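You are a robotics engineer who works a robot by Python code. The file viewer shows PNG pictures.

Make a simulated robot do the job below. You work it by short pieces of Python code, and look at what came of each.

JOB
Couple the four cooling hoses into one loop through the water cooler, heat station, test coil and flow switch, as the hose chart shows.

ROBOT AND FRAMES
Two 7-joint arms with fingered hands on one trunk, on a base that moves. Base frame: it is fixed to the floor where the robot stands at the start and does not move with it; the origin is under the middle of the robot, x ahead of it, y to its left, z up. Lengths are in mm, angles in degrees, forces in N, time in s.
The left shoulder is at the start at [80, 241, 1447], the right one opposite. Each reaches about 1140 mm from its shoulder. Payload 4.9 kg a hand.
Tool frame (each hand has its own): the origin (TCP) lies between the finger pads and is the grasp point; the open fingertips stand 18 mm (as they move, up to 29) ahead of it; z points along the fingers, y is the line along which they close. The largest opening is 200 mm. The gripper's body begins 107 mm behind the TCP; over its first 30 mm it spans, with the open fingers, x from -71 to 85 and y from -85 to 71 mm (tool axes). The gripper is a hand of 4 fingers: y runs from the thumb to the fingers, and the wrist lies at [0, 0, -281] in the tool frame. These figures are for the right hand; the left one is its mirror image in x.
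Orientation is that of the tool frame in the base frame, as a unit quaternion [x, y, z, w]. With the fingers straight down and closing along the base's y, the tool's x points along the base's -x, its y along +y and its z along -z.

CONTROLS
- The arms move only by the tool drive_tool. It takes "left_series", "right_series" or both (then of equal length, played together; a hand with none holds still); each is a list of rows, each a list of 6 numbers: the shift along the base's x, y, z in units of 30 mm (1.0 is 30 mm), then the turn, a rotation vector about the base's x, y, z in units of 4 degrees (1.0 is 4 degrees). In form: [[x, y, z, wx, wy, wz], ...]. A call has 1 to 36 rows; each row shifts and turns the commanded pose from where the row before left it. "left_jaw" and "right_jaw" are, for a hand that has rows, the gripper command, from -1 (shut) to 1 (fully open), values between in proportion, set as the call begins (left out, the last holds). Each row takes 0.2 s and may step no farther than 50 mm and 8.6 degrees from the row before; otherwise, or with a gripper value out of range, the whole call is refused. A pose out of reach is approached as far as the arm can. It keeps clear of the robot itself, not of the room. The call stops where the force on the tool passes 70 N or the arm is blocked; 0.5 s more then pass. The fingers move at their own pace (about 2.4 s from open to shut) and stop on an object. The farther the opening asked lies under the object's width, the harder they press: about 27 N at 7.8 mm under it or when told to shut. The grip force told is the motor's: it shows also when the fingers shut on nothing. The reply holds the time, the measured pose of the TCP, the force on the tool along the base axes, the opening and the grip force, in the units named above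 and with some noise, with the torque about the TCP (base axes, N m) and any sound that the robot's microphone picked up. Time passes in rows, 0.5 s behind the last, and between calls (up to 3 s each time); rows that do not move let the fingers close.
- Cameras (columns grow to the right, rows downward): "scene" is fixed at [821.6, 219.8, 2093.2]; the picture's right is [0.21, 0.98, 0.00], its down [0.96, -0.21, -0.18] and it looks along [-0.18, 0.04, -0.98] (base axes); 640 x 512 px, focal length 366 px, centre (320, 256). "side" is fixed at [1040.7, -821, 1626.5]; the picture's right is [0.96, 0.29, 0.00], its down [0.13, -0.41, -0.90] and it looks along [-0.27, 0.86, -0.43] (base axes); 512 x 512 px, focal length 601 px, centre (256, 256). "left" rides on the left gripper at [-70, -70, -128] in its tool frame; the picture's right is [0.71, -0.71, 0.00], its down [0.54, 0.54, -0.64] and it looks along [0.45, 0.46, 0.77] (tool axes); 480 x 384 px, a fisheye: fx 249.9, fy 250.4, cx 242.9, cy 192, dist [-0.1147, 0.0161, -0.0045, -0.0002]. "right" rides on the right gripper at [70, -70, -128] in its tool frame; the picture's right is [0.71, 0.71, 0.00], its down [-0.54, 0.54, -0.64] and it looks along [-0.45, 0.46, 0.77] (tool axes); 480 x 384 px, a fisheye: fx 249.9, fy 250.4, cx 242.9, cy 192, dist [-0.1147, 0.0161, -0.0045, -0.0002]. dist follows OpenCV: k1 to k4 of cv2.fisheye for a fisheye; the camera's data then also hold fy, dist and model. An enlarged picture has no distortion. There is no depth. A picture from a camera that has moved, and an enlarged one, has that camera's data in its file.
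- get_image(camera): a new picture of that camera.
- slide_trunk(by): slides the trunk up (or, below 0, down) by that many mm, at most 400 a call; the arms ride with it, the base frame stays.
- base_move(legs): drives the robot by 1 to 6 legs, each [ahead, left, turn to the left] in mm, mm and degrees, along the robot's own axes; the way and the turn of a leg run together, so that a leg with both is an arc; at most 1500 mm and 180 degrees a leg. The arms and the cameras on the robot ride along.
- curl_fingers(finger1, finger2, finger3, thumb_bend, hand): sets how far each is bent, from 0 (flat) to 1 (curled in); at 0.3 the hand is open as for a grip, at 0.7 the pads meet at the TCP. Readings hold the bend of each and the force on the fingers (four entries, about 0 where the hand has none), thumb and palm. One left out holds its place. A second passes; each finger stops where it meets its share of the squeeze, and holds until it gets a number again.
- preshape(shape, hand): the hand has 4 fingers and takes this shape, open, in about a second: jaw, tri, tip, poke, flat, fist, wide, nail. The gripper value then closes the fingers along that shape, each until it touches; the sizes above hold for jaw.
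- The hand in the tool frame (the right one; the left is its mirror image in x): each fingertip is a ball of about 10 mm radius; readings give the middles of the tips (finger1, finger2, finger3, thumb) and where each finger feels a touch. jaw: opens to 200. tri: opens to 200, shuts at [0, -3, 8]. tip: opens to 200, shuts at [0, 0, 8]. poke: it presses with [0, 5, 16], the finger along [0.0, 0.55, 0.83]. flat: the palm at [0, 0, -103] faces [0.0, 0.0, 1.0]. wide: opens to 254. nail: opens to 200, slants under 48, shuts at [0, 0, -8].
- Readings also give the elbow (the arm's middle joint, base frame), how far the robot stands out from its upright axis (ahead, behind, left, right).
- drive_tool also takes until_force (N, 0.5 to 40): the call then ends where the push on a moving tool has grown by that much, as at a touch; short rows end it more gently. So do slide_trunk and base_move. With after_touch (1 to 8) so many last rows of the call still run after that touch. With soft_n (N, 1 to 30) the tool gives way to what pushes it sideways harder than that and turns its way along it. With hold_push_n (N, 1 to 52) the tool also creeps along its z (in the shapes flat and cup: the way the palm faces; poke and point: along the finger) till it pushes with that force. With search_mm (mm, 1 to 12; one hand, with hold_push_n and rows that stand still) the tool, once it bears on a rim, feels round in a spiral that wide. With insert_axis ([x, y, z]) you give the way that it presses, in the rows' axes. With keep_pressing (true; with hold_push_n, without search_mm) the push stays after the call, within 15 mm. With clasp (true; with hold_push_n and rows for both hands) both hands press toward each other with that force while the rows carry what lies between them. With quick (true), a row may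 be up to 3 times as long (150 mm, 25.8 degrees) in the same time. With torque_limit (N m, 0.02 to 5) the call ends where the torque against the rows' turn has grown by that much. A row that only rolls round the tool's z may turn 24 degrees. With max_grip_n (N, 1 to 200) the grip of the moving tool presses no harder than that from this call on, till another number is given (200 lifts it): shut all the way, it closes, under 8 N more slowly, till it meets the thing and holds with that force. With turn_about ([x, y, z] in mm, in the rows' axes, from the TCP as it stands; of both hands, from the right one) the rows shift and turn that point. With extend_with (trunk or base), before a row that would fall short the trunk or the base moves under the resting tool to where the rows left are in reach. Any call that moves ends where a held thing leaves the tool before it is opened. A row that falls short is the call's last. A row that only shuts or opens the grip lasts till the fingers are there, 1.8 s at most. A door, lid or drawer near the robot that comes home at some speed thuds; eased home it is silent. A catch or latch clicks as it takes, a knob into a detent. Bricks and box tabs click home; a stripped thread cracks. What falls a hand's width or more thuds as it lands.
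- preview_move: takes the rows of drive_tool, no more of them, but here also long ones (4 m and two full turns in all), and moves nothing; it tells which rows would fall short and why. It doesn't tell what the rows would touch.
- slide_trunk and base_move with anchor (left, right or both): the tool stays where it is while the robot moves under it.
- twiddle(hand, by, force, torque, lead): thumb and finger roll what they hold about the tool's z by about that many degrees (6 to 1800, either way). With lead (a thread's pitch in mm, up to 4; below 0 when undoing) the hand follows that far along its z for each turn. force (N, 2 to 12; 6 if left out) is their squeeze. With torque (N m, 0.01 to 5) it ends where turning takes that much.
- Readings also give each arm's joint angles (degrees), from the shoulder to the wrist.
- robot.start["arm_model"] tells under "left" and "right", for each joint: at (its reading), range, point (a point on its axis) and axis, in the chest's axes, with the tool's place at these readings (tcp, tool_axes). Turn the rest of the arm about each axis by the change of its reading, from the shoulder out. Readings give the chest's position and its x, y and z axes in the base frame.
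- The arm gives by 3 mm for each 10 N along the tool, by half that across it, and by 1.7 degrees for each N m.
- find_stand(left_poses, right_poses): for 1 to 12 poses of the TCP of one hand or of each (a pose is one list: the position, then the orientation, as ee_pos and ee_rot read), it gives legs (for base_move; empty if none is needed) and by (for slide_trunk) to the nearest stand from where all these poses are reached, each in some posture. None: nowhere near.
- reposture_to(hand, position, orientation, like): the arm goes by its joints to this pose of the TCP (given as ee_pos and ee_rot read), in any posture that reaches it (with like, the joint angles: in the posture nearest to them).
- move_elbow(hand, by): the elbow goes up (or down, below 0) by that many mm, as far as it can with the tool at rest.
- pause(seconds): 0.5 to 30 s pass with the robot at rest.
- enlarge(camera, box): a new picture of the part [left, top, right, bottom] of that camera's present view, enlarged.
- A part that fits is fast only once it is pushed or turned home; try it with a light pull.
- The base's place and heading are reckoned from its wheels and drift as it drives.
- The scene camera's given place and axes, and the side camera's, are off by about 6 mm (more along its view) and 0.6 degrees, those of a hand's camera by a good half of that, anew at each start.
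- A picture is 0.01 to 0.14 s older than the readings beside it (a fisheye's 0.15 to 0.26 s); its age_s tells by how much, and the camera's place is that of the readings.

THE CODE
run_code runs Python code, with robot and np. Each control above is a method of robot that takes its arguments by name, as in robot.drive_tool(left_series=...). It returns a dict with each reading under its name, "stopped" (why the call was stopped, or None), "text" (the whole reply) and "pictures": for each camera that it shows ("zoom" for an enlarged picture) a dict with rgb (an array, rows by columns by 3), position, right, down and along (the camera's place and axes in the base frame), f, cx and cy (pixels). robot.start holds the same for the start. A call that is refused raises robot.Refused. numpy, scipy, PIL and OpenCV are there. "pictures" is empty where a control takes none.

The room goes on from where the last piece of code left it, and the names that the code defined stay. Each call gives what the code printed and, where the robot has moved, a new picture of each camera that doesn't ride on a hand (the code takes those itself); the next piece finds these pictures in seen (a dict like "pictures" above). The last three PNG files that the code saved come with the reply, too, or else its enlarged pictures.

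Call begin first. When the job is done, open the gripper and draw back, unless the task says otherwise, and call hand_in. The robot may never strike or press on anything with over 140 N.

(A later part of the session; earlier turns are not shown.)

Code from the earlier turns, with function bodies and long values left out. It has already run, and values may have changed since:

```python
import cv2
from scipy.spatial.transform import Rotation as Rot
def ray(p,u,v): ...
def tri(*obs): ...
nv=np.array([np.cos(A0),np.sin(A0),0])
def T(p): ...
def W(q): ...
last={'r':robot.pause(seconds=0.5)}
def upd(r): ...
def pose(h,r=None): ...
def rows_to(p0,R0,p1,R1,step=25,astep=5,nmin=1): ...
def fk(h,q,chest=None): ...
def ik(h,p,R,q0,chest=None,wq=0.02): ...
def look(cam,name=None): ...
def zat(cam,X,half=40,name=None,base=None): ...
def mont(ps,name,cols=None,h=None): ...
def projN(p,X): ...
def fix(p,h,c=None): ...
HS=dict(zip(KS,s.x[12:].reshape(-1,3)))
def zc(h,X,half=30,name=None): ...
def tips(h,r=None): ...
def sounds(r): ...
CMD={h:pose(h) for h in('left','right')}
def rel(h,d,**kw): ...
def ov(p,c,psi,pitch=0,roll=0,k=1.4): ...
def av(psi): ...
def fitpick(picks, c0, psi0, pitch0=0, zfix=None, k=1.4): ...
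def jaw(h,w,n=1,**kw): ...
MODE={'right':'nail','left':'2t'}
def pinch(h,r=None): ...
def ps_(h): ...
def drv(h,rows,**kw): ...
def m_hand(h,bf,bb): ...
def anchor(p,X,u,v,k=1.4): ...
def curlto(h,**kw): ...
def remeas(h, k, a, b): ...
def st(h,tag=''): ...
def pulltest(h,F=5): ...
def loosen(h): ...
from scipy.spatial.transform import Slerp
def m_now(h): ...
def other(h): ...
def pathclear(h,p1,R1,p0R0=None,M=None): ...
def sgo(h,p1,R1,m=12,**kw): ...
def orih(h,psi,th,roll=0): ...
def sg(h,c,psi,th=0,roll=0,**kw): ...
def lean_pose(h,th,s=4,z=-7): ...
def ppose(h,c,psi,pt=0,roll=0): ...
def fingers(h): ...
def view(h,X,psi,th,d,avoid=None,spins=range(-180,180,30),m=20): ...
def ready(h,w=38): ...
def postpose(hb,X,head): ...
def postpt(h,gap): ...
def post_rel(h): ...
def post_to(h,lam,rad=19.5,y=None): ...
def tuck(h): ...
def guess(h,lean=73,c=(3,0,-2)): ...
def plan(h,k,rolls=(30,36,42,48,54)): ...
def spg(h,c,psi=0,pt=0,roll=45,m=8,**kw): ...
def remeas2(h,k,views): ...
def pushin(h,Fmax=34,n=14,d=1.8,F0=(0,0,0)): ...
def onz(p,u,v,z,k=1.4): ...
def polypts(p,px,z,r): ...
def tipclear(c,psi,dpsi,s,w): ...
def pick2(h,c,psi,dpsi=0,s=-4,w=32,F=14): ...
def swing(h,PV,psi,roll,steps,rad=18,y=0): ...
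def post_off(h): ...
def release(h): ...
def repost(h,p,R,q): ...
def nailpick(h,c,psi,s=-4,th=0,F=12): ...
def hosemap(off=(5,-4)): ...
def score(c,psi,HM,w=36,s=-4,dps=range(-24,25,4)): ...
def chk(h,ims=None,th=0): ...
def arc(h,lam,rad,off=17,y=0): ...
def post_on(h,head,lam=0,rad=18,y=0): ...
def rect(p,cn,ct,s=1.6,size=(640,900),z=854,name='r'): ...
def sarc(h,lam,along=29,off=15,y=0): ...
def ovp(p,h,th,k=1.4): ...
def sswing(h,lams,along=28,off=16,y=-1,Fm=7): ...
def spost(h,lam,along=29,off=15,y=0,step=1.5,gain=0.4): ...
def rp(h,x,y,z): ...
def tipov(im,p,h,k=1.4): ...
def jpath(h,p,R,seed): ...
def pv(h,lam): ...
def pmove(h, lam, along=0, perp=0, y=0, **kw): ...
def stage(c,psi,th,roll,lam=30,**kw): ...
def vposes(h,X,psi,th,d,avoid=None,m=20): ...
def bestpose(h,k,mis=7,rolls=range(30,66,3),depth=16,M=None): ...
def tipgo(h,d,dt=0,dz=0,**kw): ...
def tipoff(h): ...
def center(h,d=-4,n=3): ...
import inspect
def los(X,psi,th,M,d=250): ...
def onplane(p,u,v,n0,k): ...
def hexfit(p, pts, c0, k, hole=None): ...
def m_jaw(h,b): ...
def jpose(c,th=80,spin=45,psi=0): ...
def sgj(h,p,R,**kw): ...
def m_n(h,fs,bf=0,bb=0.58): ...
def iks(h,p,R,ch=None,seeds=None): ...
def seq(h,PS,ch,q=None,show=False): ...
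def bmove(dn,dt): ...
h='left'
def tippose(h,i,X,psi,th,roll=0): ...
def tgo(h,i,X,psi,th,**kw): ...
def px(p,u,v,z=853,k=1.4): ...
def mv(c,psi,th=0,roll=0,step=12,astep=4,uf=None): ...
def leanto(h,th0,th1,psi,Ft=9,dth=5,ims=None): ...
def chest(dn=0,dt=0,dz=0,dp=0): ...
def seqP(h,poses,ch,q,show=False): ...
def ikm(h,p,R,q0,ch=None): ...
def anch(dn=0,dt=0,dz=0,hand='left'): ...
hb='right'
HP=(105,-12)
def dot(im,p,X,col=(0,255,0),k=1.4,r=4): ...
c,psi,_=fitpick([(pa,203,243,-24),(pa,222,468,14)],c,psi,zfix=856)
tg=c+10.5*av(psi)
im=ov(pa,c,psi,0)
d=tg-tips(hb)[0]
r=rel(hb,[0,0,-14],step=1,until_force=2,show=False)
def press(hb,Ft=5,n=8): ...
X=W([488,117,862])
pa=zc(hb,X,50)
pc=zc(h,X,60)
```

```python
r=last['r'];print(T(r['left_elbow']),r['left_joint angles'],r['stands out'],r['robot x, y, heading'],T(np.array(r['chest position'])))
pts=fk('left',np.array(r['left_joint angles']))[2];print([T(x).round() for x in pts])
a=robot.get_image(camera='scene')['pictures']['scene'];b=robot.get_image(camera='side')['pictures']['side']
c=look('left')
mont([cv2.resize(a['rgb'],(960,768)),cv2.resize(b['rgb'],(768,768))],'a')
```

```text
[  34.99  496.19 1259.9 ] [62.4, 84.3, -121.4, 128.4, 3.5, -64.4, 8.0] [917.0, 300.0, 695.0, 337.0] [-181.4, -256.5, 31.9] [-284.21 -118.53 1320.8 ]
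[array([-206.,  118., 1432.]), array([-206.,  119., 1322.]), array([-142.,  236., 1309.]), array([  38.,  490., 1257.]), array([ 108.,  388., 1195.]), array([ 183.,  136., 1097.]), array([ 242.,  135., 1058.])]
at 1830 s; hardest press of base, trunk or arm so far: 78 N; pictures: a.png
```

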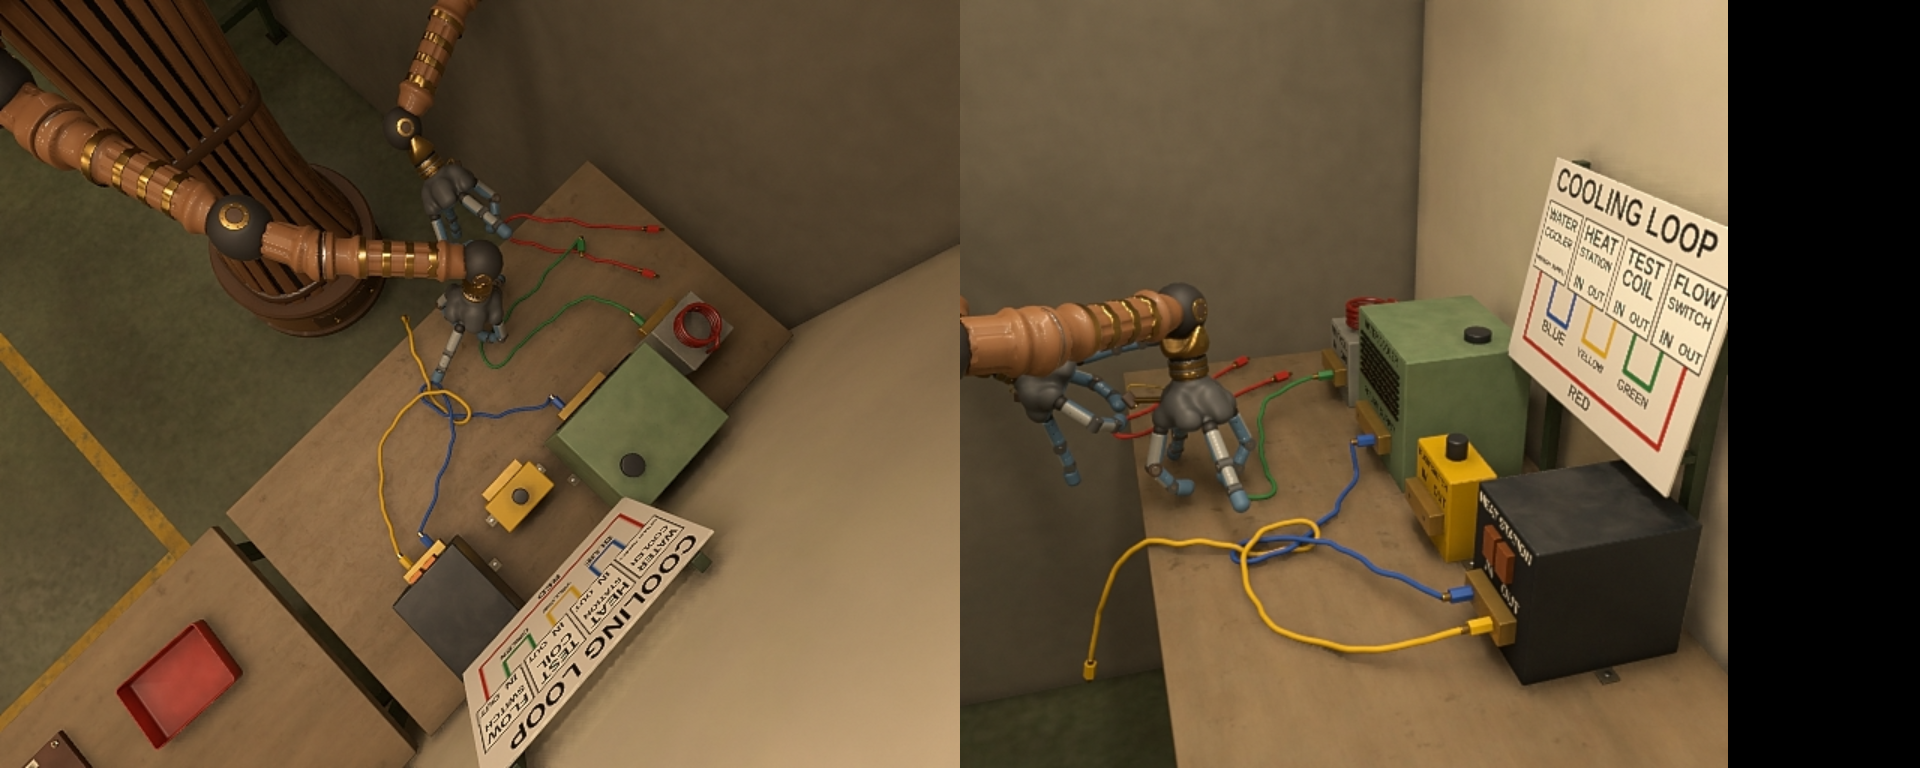

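```python
def go(h,p1,R1=None,step=25,astep=5,show=True,tail=0,**kw):
    p0,R0=CMD[h]
    if R1 is None:R1=R0
    rows=rows_to(p0,R0,p1,R1,step,astep)+[[0]*6]*tail;ch=36
    if h=='left':
        q=np.array(last['r']['left_joint angles']);e0=T(last['r']['left_elbow'])[1];sl=Slerp([0,1],Rot.from_matrix([R0,R1]));es=[]
        big=np.linalg.norm(np.array(p1)-p0)>12 or Rot.from_matrix(R1@R0.T).magnitude()>0.06
        if big:
            for s in (0.33,0.66,1):
                q,_=ik(h,p0+(np.array(p1)-p0)*s,sl(s).as_matrix(),q);es.append(T(fk(h,q)[2][3])[1])
            if max(es)>445 and max(es)>e0+3: raise RuntimeError(f'elbow would near the wall {np.round(es)}')
            if max(es+[e0])>370: ch=4
    for i in range(0,len(rows),ch):
        r=upd(robot.drive_tool(**{h+'_series':rows[i:i+ch]},**kw));sounds(r)
        if r['stopped']:break
        if h=='left' and T(r['left_elbow'])[1]>max(450,e0+3):
            CMD[h]=pose(h);raise RuntimeError(f"elbow near the wall {T(r['left_elbow'])}")
    pm,Rm=pose(h)
    if r['stopped'] or 'out of reach' in r['text'] or 'short' in r['text'] or any(k in kw for k in('hold_push_n','soft_n')): CMD[h]=(pm,Rm)
    else: CMD[h]=(np.array(p1,float),R1)
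    if show:
        print(h,'t',r['t'],'pinch',T(pinch(h)),'err',T(pm-p1),round(np.degrees(Rot.from_matrix(Rm@R1.T).magnitude()),1),'F',T(r[h+'_ft_force']),'elb',T(r[h+'_elbow']).round(),'q',np.array(r[h+'_joint angles']).round())
    return r
rel(hb,[0,0,40],step=10,show=False);rel(hb,[-20,-60,110],step=20)
bmove(0,-120)
print(T(last['r']['left_elbow']),T(last['r']['right_elbow']),T(pinch('left')),T(pinch('right')))
pa=zat('scene',W([380,-100,700]),45);pb=zat('side',W([380,-100,720]),90)
mont([cv2.resize(pa['rgb'],(800,800)),cv2.resize(pb['rgb'],(800,800))],'a')
```

```text
>> ['the left forearm leant on something, up to 29 N', 'hardest press of base, trunk or arm so far: 78 N']
  >> ['the left forearm leant on something, up to 39 N', 'hardest press of base, trunk or arm so far: 78 N']
right t 1834.2 pinch [ 515.99  -82.83 1031.97] err [ 1.01 -2.84  1.44] 0.3 F [-0.22 -0.34  0.3 ] elb [ 233. -343. 1306.] q [  2.  90. -91.  59.  82. -97.  41.]
  >> ['the left forearm leant on something, up to 36 N', 'hardest press of base, trunk or arm so far: 78 N']
base [-297.82 -241.57] 32.1 None
[  33.4   372.38 1254.7 ] [ 232.36 -468.43 1308.4 ] [411.38  11.79 938.8 ] [ 514.   -203.74 1031.27]
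at 1836 s; hardest press of base, trunk or arm so far: 78 N; pictures: scene, side, a.png
```

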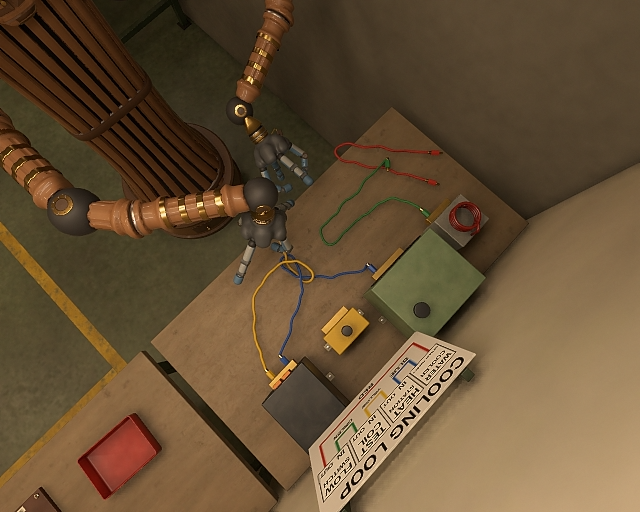

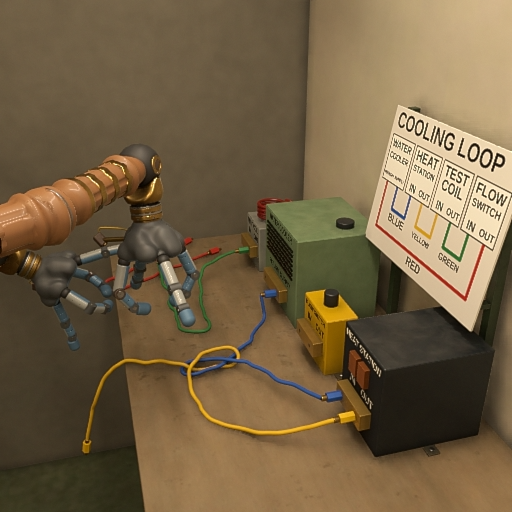

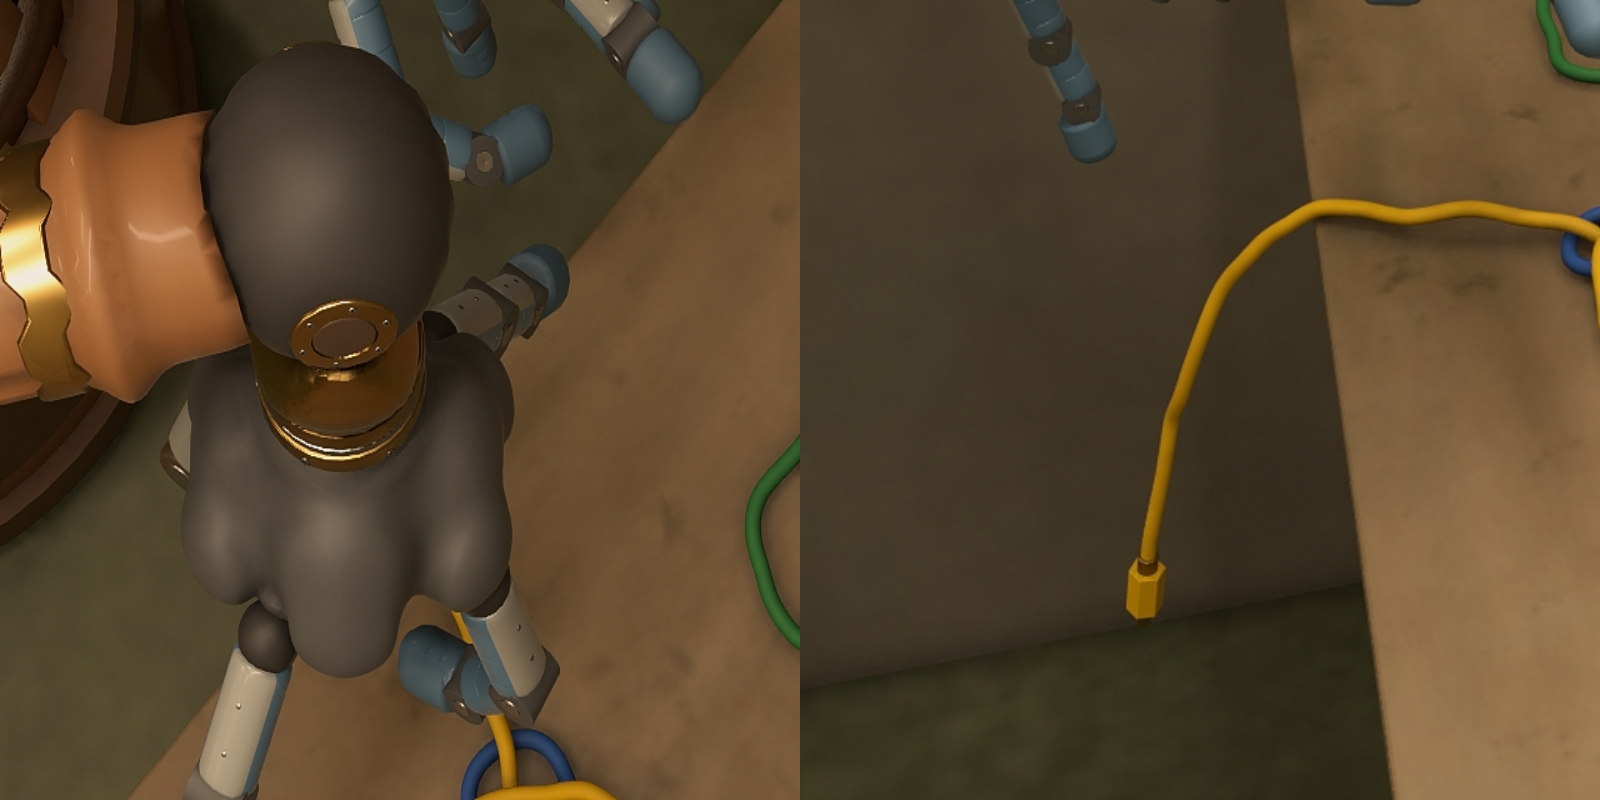

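```python
sg('right',W([520,-480,1080]),90,0)
pa=zat('scene',W([350,-80,650]),22);pb=zat('side',W([350,-80,650]),45)
mont([cv2.resize(pa['rgb'],(672,672)),cv2.resize(pb['rgb'],(672,672))],'a')
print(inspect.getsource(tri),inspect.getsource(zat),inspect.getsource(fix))
```

```text
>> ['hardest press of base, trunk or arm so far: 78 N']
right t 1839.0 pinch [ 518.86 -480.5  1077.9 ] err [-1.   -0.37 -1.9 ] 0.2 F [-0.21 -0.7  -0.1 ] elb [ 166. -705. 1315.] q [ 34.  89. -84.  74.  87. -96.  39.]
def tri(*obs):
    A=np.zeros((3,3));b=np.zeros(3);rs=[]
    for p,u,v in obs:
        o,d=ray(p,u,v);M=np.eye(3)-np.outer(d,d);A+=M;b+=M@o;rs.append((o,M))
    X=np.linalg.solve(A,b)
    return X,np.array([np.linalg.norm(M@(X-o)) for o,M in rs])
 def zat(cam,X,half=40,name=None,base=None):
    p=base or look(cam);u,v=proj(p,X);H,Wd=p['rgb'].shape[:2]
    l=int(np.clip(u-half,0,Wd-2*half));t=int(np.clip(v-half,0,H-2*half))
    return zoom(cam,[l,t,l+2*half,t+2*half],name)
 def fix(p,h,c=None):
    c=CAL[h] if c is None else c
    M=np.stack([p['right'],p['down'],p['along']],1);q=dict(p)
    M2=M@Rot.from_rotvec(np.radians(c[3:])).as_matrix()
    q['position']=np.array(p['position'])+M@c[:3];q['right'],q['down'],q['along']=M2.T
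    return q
at 1839 s; hardest press of base, trunk or arm so far: 78 N; pictures: scene, side, a.png
```

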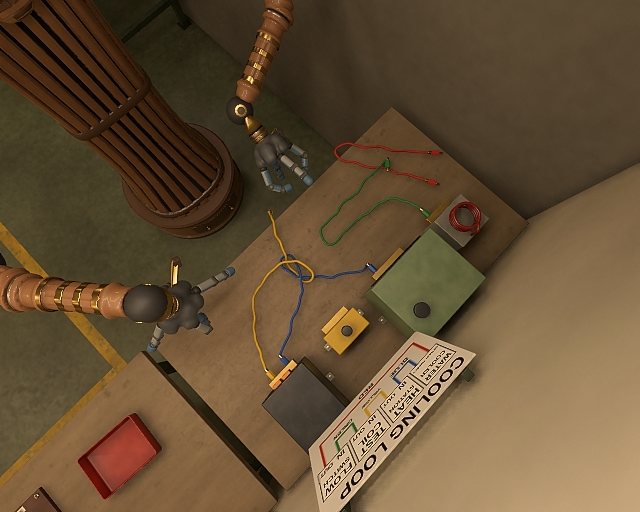

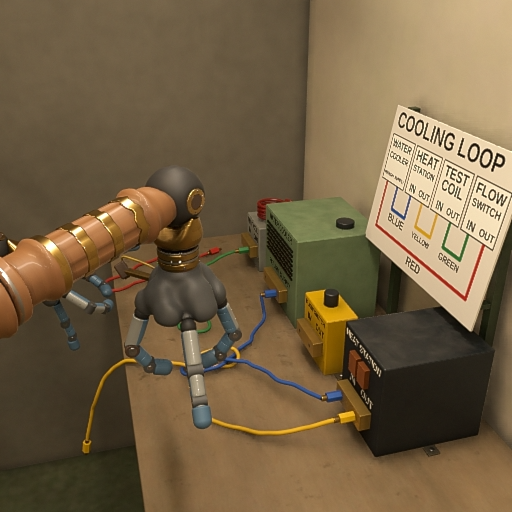

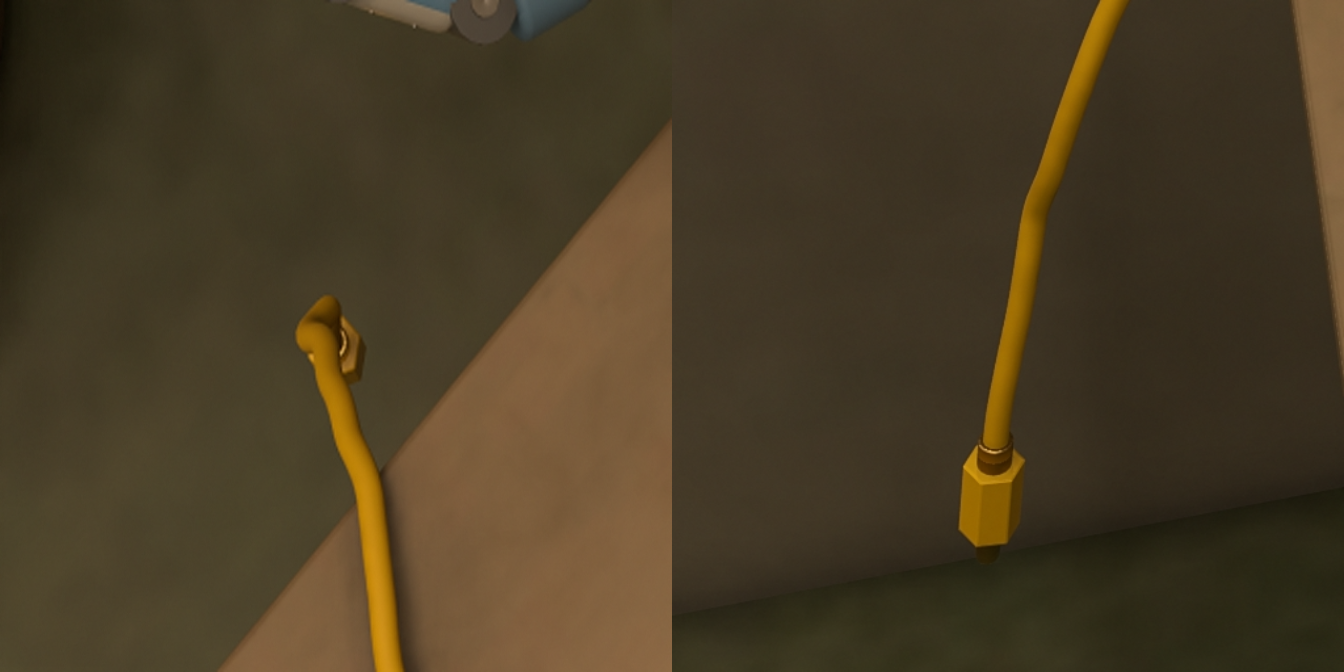

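```python
def sounds(r):
    ks=[l for l in r['text'].split('\n') if not any(l.startswith(x) for x in('t:','left_','right_','trunk travel','robot x','stands out','chest ','left joints allow','right joints allow','stops so far','hardest press of base, trunk or arm so far: 78'))]
    if ks: print('  >>',ks)
pa_=dict(pa,position=pa['position']+W([-4,-4.5,7]))
XP,rs=tri((pa_,337/1.4,352/1.4),(pb,320/1.4,500/1.4));print(T(XP),rs)
q0=last['r']['left_joint angles']
def show(h,poses,ch,q):
    for p,R in poses:
        q,e=ik(h,p,R,np.array(q,float),ch);print(T(p).round(),q.round(),round(e,1),T(fk(h,q,ch)[2][3]).round())
for sp in (135,):
    P=[jpose(W([300,0,900]),45,-135),jpose(W([280,-60,800]),35,180),jpose(XP+W([-60,0,30]),35,sp),jpose(XP+W([0,0,30]),35,sp),jpose(XP,15,sp),jpose(W([380,-60,850]),30,sp),jpose(W([500,0,1000]),60,sp+60),jpose(W([600,100,980]),80,sp+180)]
    show('left',P,chest(),q0)
for ch in (chest(160,0,120),chest(200,0,60),chest(240,0,60),chest(240,-60,60)):
    show('left',[jpose(W([650,200,960]),80,-45),jpose(HS['coilIN']-22*nv,80,-45)],ch,[60,70,-130,90,-50,-50,-70])
```

```text
[ 322.67 -103.18  627.18] [12.04 12.04]
[294.   0. 906.] [  52.   99. -136.  140.    9.  -70.  -15.] 0.0 [  96.  325. 1362.]
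[275. -60. 807.] [  55.   76. -129.  131.   16.  -75.    8.] 0.0 [  66.  325. 1182.]
[ 258. -103.  664.] [  65.   49. -132.  115.   -1.  -72.   37.] 0.0 [ -44.  271. 1003.]
[ 318. -103.  664.] [  60.   49. -125.  108.    4.  -68.   34.] 0.0 [ -14.  257. 1008.]
[ 321. -103.  635.] [  51.   51. -114.   98.   33.  -71.   21.] 0.0 [  33.  232. 1022.]
[376. -60. 857.] [  58.   62. -104.  120.   31.  -81.   23.] 0.0 [  36.  304. 1100.]
[ 493.   -0. 1004.] [  57.   89. -114.  122.   10.  -63.   -7.] 0.0 [  74.  346. 1292.]
[592. 100. 981.] [  40.  102. -147.  102.  -22.  -63.  -74.] 0.0 [ 153.  257. 1378.]
[642. 200. 961.] [  66.   79. -140.   97.  -50.  -55.  -85.] 0.0 [ 156.  380. 1319.]
[792. 306. 908.] [  50.   72. -141.   54.  -65.  -41.  -51.] 0.0 [ 244.  294. 1270.]
[642. 200. 961.] [  71.   86. -141.  110.  -47.  -57.  -88.] 0.0 [ 169.  405. 1313.]
[792. 306. 908.] [  59.   80. -138.   73.  -59.  -42.  -63.] 0.0 [ 244.  352. 1267.]
[642. 200. 961.] [  74.   86. -143.  114.  -50.  -60.  -89.] 0.0 [ 185.  416. 1315.]
[792. 306. 908.] [  63.   81. -140.   80.  -59.  -45.  -66.] 0.0 [ 259.  372. 1276.]
[642. 200. 961.] [  78.   88. -143.  110.  -55.  -54.  -82.] 0.0 [ 158.  366. 1329.]
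[792. 306. 908.] [  64.   81. -142.   73.  -66.  -43.  -55.] 0.0 [ 253.  316. 1278.]
at 1839 s; hardest press of base, trunk or arm so far: 78 N; pictures: none, as the robot has not moved
```

```python
go(h,*jpose(W([350,10,1000]),45,-135))
upd(robot.preshape(shape='jaw',hand=h));upd(robot.pause(seconds=0.5));jaw(h,50,8,max_grip_n=200);MODE[h]='jaw'
go(h,*jpose(W([250,-10,900]),35,180))
go(h,*jpose(W([215,-60,760]),35,135))
go(h,*jpose(W([235,-100,665]),35,135),step=15,tail=2)
p1=zc(h,XP,70);mont([cv2.resize(p1['rgb'],(672,672)),cv2.resize(look(h)['rgb'],(840,672))],'a')
```

```text
left t 1841.5 pinch [ 336.51    9.32 1012.6 ] err [-1.77 -0.44  1.34] 0.1 F [-0.09  0.78  0.1 ] elb [  52.  341. 1443.] q [  58.  109. -120.  141.   25.  -62.  -24.]
left t 1850.4 pinch [251.6  -11.38 902.29] err [ 1.47 -1.28  2.15] 0.4 F [ 0.45 -0.77  0.4 ] elb [  14.  385. 1253.] q [  65.   85. -122.  145.   24.  -77.    4.]
left t 1853.5 pinch [213.51 -60.11 760.01] err [-1.63 -0.23 -0.15] 0.3 F [-0.17  0.47  0.  ] elb [ -93.  332. 1045.] q [  76.   55. -136.  133.    0.  -80.   33.]
left t 1855.4 pinch [234.28 -99.   666.01] err [-0.86  0.89  0.85] 0.2 F [ 0.44 -0.05  0.1 ] elb [-79. 281. 999.] q [  71.   47. -137.  118.   -5.  -73.   35.]
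at 1855 s; hardest press of base, trunk or arm so far: 78 N; pictures: scene, side, a.png
```

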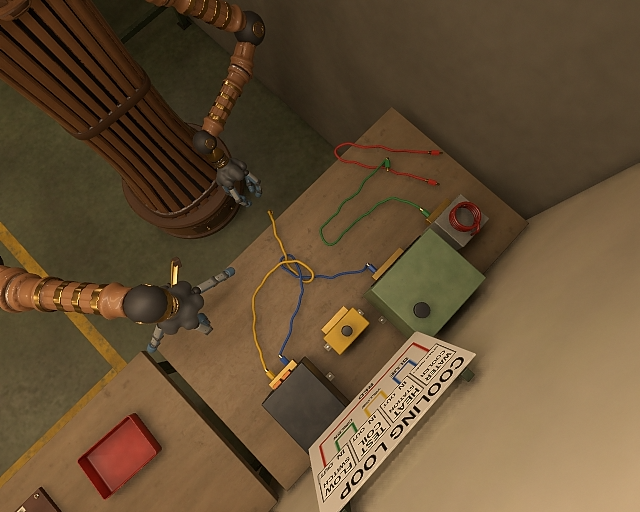

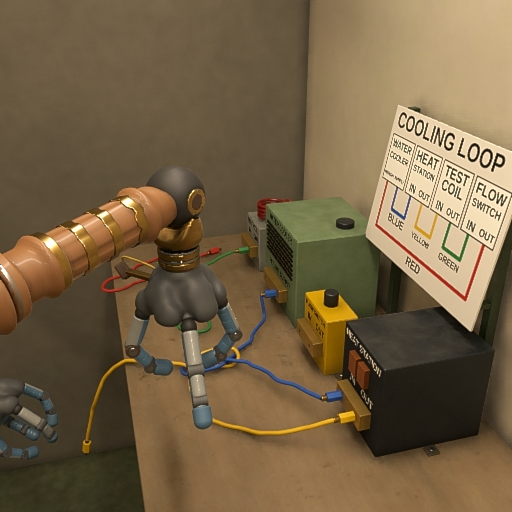

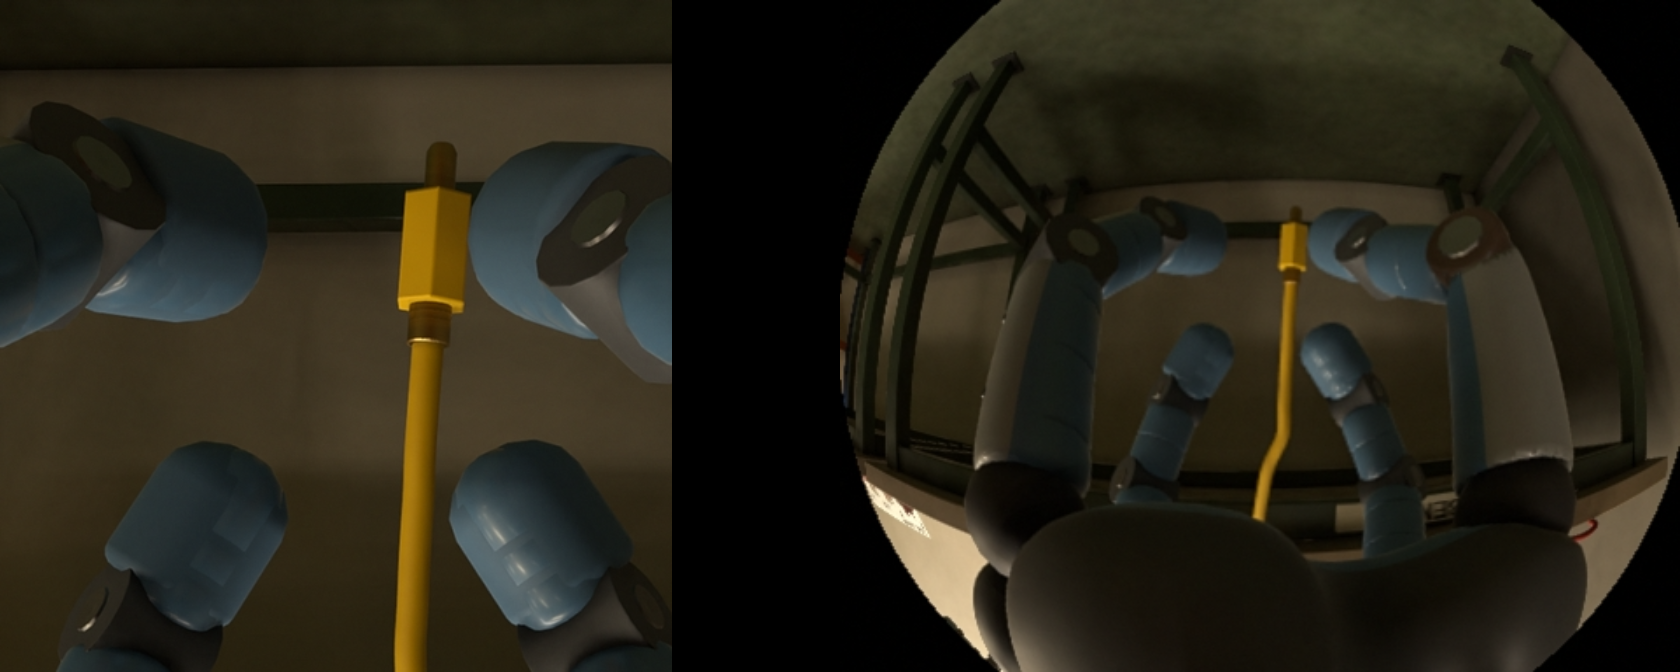

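```python
o1=(p1,441/1.4,143/1.4);o1b=(p1,428/1.4,343/1.4)
def onn_(p,u,v,n0):
    o,d=ray(p,u,v);return T(o+d*(n0-T(o)[0])/T(d)[0])
print(onn_(*o1,323),onn_(*o1b,323))
tt=onn_(*o1b,323)[1]
go(h,*jpose(W([265,tt,668]),35,135),step=8,tail=3)
p2=zc(h,W([323,tt,640]),70);pb=zat('side',W([295,tt,645]),40)
im=cv2.resize(pb['rgb'],(672,672));dot(im,pb,tips(h))
mont([cv2.resize(p2['rgb'],(672,672)),im],'a')
```

```text
[323.   -79.71 566.47] [323.   -84.28 621.49]
left t 1857.1 pinch [264.22 -83.74 668.51] err [-0.92  0.42  0.35] 0.2 F [ 0.48 -0.55  0.2 ] elb [ -66.  283. 1009.] q [  70.   48. -133.  116.   -2.  -70.   33.]
at 1857 s; hardest press of base, trunk or arm so far: 78 N; pictures: scene, side, a.png
```

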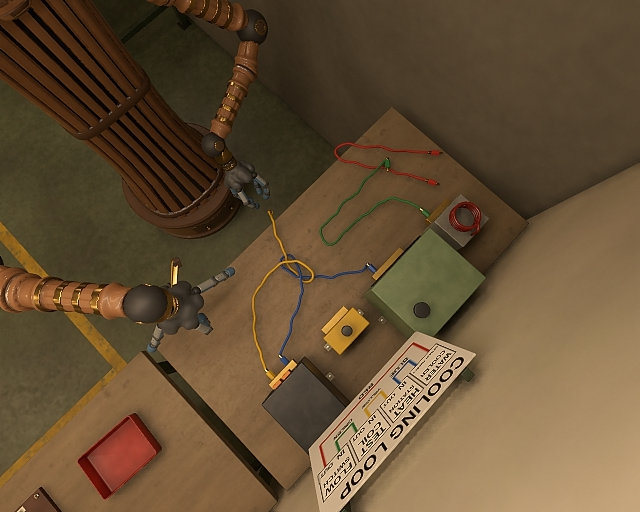

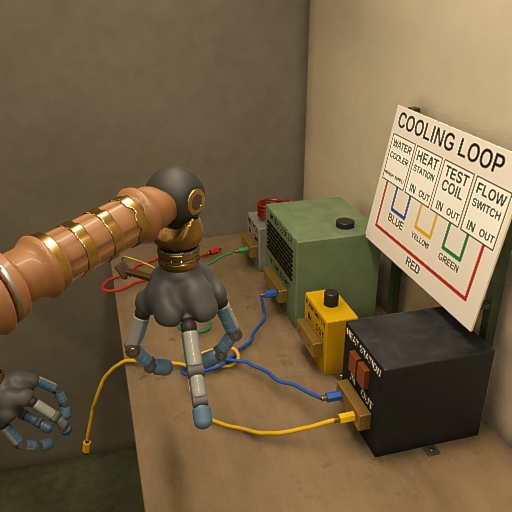

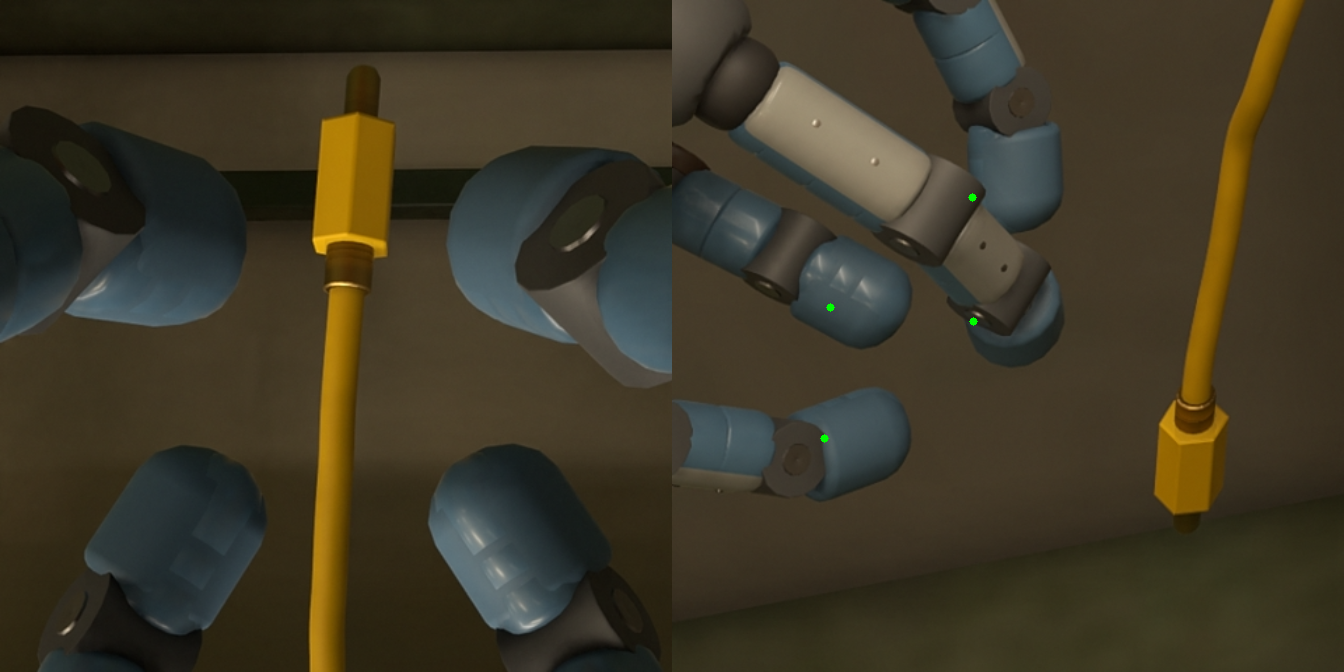

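```python
tp=tips(h)
# side camera anchored on the four tips
uv=[(872-672,293),(872-672,432),(1016-672,316),(1016-672,190)]
u,v=projN(pb,tp);print(np.c_[u,v]*1.4)
pb2=anchor(pb,tp.mean(0),np.mean([x[0] for x in uv]),np.mean([x[1] for x in uv]))
ring,r1=tri(o1b,(p2,347/1.4,287/1.4),(pb2,(1196-672)/1.4,397/1.4));tip,r2=tri(o1,(p2,363/1.4,67/1.4),(pb2,(1187-672)/1.4,528/1.4))
print(T(ring),r1,T(tip),r2,np.linalg.norm(ring-tip))
```

```text
[[152.73 438.16]
 [301.23 321.29]
 [300.69 197.11]
 [158.61 307.29]]
  camera shift [-10.73  -0.74   0.79]
[321.57 -83.9  622.59] [0.69 0.47 1.16] [313.01 -79.68 573.91] [1.44 0.78 2.22] 49.60080421073146
at 1857 s; hardest press of base, trunk or arm so far: 78 N; pictures: none, as the robot has not moved
```

```python
go(h,*jpose(W([285,-84.3,632]),27,135),step=8,show=False)
go(h,*jpose(W([322,-84.3,628]),27,135),step=4,tail=2)
def two(X,hf=50,sf=30):
    p=zc(h,X,hf);q=zat('side',X,sf);mont([cv2.resize(p['rgb'],(672,672)),cv2.resize(q['rgb'],(672,672))],'a');return p,q
jaw(h,24,5);print(last['r']['left_fingertips'],last['r']['left_finger forces'])
p2,pb=two(tips(h).mean(0),60,40)
```

```text
left t 1861.1 pinch [321.07 -84.52 628.71] err [-1.09 -0.36  0.57] 0.3 F [ 0.06 -0.28 -0.5 ] elb [ -21.  253. 1007.] q [  61.   47. -122.  104.   13.  -67.   26.]
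[[-22.2, -0.7, 8.1], [0.4, 22.0, 7.3], [21.8, -0.2, 8.5], [-0.6, -22.6, 9.4]] [0.0, 0.0, 0.0, 0.0, 0.0, 0.0]
at 1864 s; hardest press of base, trunk or arm so far: 78 N; pictures: scene, side, a.png
```

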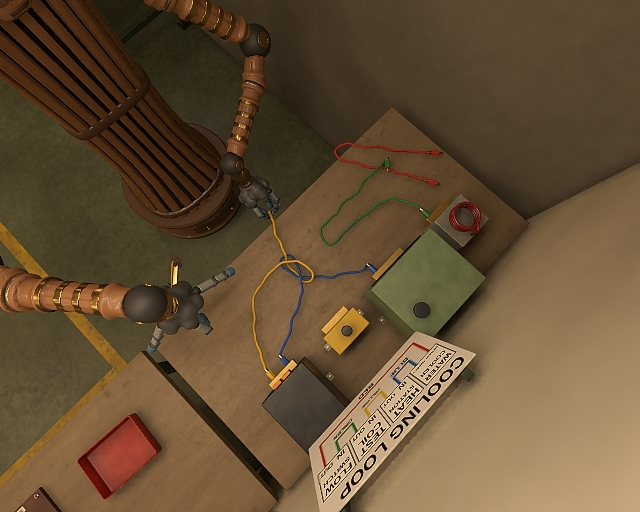

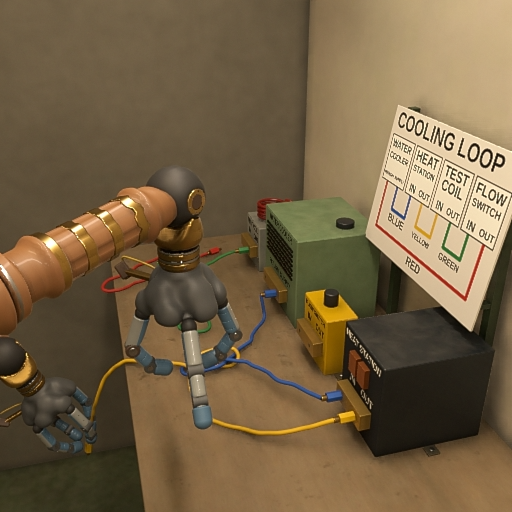

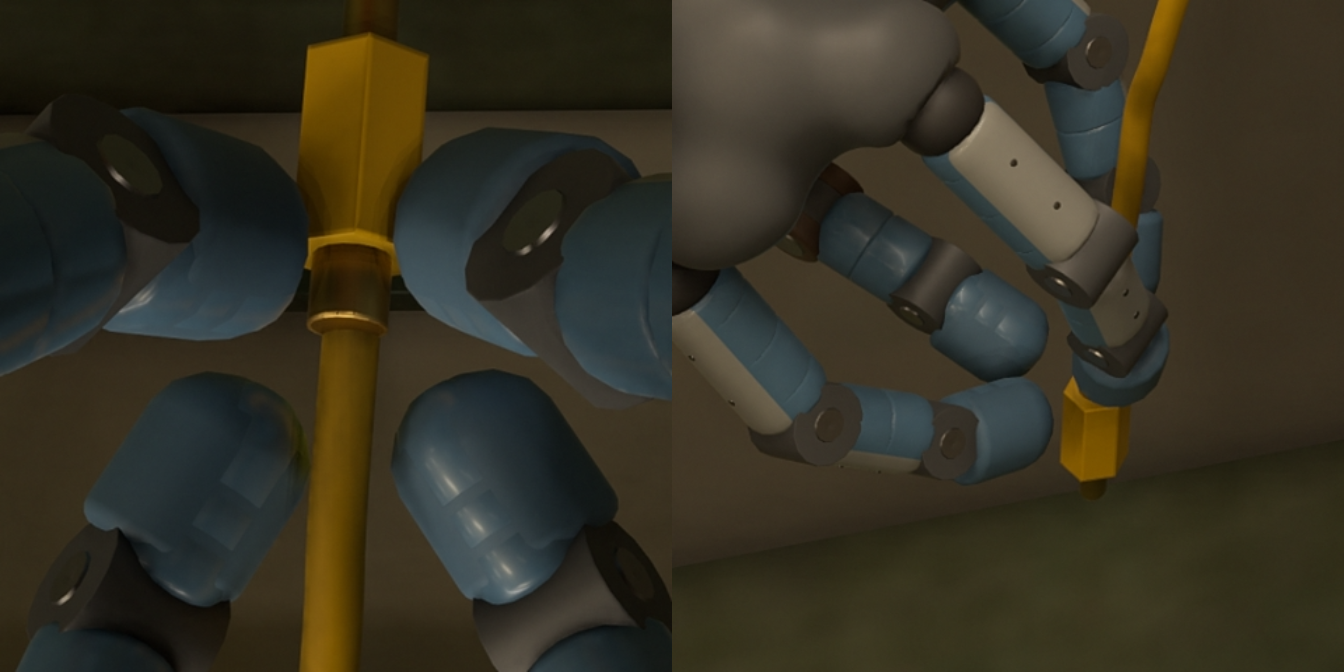

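```python
jaw(h,28,3)
go(h,*jpose(W([321,-84,622]),12,135),step=4,astep=3,show=False)
go(h,*jpose(W([319.5,-83,607]),2,135),step=3,astep=3,tail=3)
p2,pb=two(tips(h).mean(0),60,40)
```

```text
left t 1867.9 pinch [317.23 -84.06 608.21] err [-2.54 -0.92  1.4 ] 0.2 F [-0.39  0.13 -0.7 ] elb [  49.  218. 1029.] q [  48.   50. -108.   89.   47.  -74.   10.]
at 1868 s; hardest press of base, trunk or arm so far: 78 N; pictures: scene, side, a.png
```

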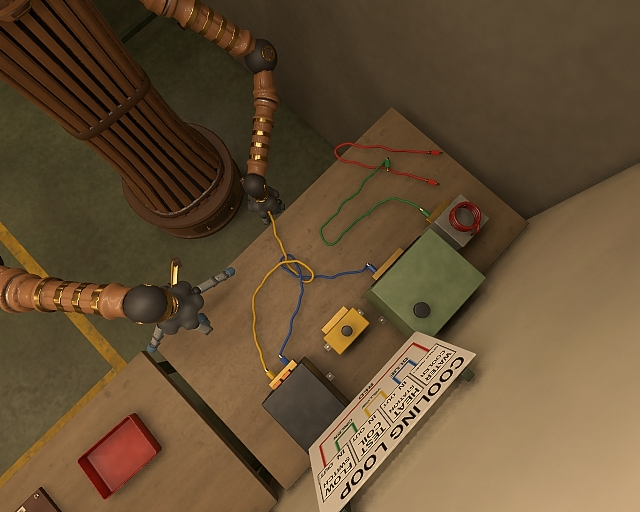

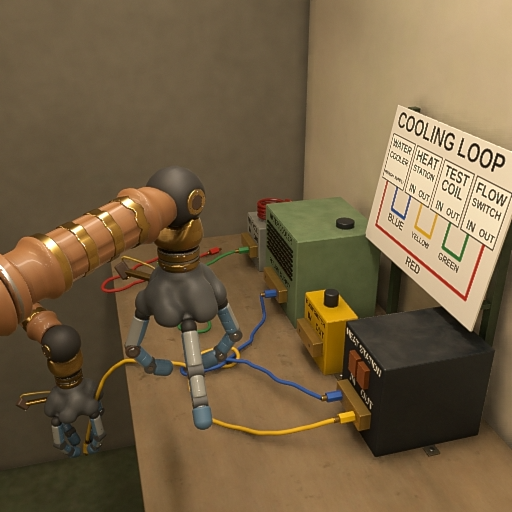

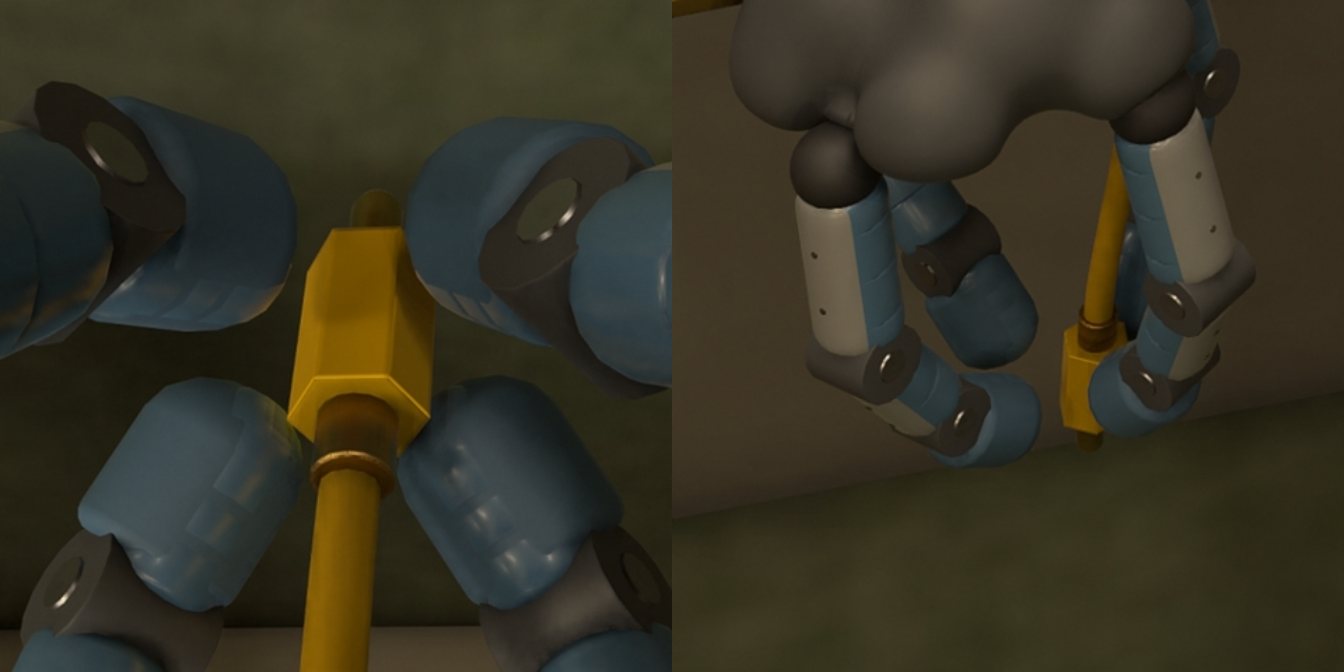

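```python
SH=pb2['position']-pb['position'] if False else W([-10.73,-0.74,0.79])
def intool(h,X):
    p,R=pose(h);return R.T@(X-p)
def meas(p,q,ringp,tipp,ringq,tipq,sh=SH):
    q=dict(q,position=q['position']+sh)
    ring,r1=tri((p,ringp[0]/1.4,ringp[1]/1.4),(q,ringq[0]/1.4,ringq[1]/1.4));tip,r2=tri((p,tipp[0]/1.4,tipp[1]/1.4),(q,tipq[0]/1.4,tipq[1]/1.4))
    a=(tip-ring)/np.linalg.norm(tip-ring);c=ring+24*a;R=pose(h)[1]
    print('len',np.linalg.norm(tip-ring).round(1),'res',r1.round(1),r2.round(1),'centre in tool',intool(h,c),'axis',R.T@a,'angle',np.degrees(np.arccos((R.T@a)[2])).round(1),'world',T(c),T(a));return c,a
c,a=meas(p2,pb,(352,470),(377,203),(1098-672,322),(1088-672,443))
im=cv2.resize(pb['rgb'],(672,672));dot(im,dict(pb,position=pb['position']+SH),tips(h));mont([im],'a')
```

```text
len 47.4 res [0.6 0.6] [0.9 0.9] centre in tool [ 3.06  0.07 20.38] axis [-0.09 -0.23  0.97] angle 14.3 world [319.63 -81.73 596.12] [-0.19  0.11 -0.98]
at 1868 s; hardest press of base, trunk or arm so far: 78 N; pictures: a.png
```

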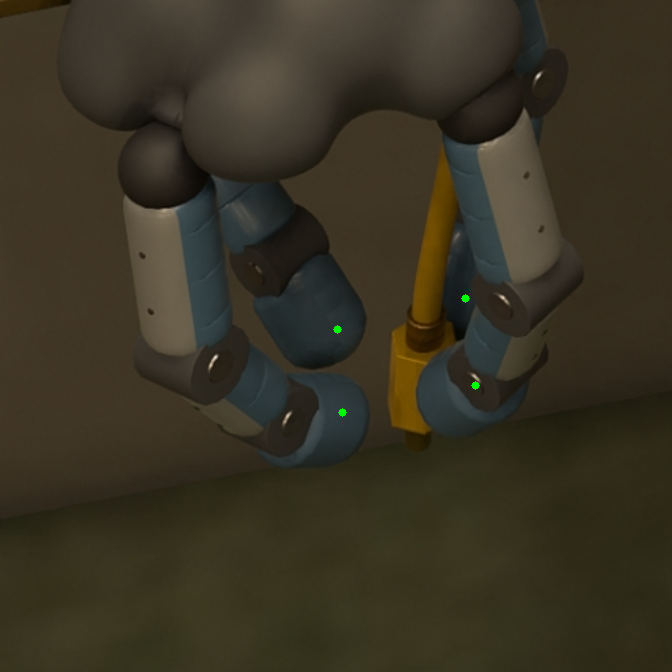

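```python
rel(h,[2,1,-6.5],step=2,tail=2,show=False)
drv(h,[[0]*6]*8,left_jaw=-1,max_grip_n=5);ps_(h)
drv(h,[[0]*6]*8,left_jaw=-1,max_grip_n=200);ps_(h)
upd(robot.pause(seconds=1));ps_(h);print(last['r']['left_fingertips'])
p2,pb=two(tips(h).mean(0),60,40)
```

```text
left tips [0.6, 19.6, 8.5] [0.1, -11.5, 7.8] F [4.1, 4.7, 3.5, 0.1, 5.0, 0.1] w 11.3 touch [[-6.1, 1.5, 7.3], [0.5, 12.7, 6.8], [12.5, 2.9, 6.7], [-1.3, -5.2, 8.8]] ext [ 0.05 -0.19 -0.08]
left tips [-1.2, 20.0, 6.6] [-0.6, -9.9, 6.7] F [16.0, 18.0, 16.0, 0.1, 18.3, 0.0] w 11.2 touch [[-5.8, 2.5, 8.0], [0.3, 13.1, 7.1], [11.1, 2.1, 7.7], [-1.4, -4.8, 8.5]] ext [ 0.01 -0.09 -0.13]
left tips [-1.2, 20.0, 6.6] [-0.6, -9.9, 6.7] F [15.9, 18.5, 16.4, 0.1, 17.8, 0.0] w 11.2 touch [[-6.6, 1.5, 7.9], [-0.2, 12.9, 6.8], [11.2, 1.8, 7.8], [-1.4, -4.1, 8.2]] ext [-0.15 -0.08 -0.13]
[[-12.4, 0.1, 7.7], [-1.2, 20.0, 6.6], [18.0, -0.4, 6.5], [-0.6, -9.9, 6.7]]
at 1875 s; hardest press of base, trunk or arm so far: 78 N; pictures: scene, side, a.png
```

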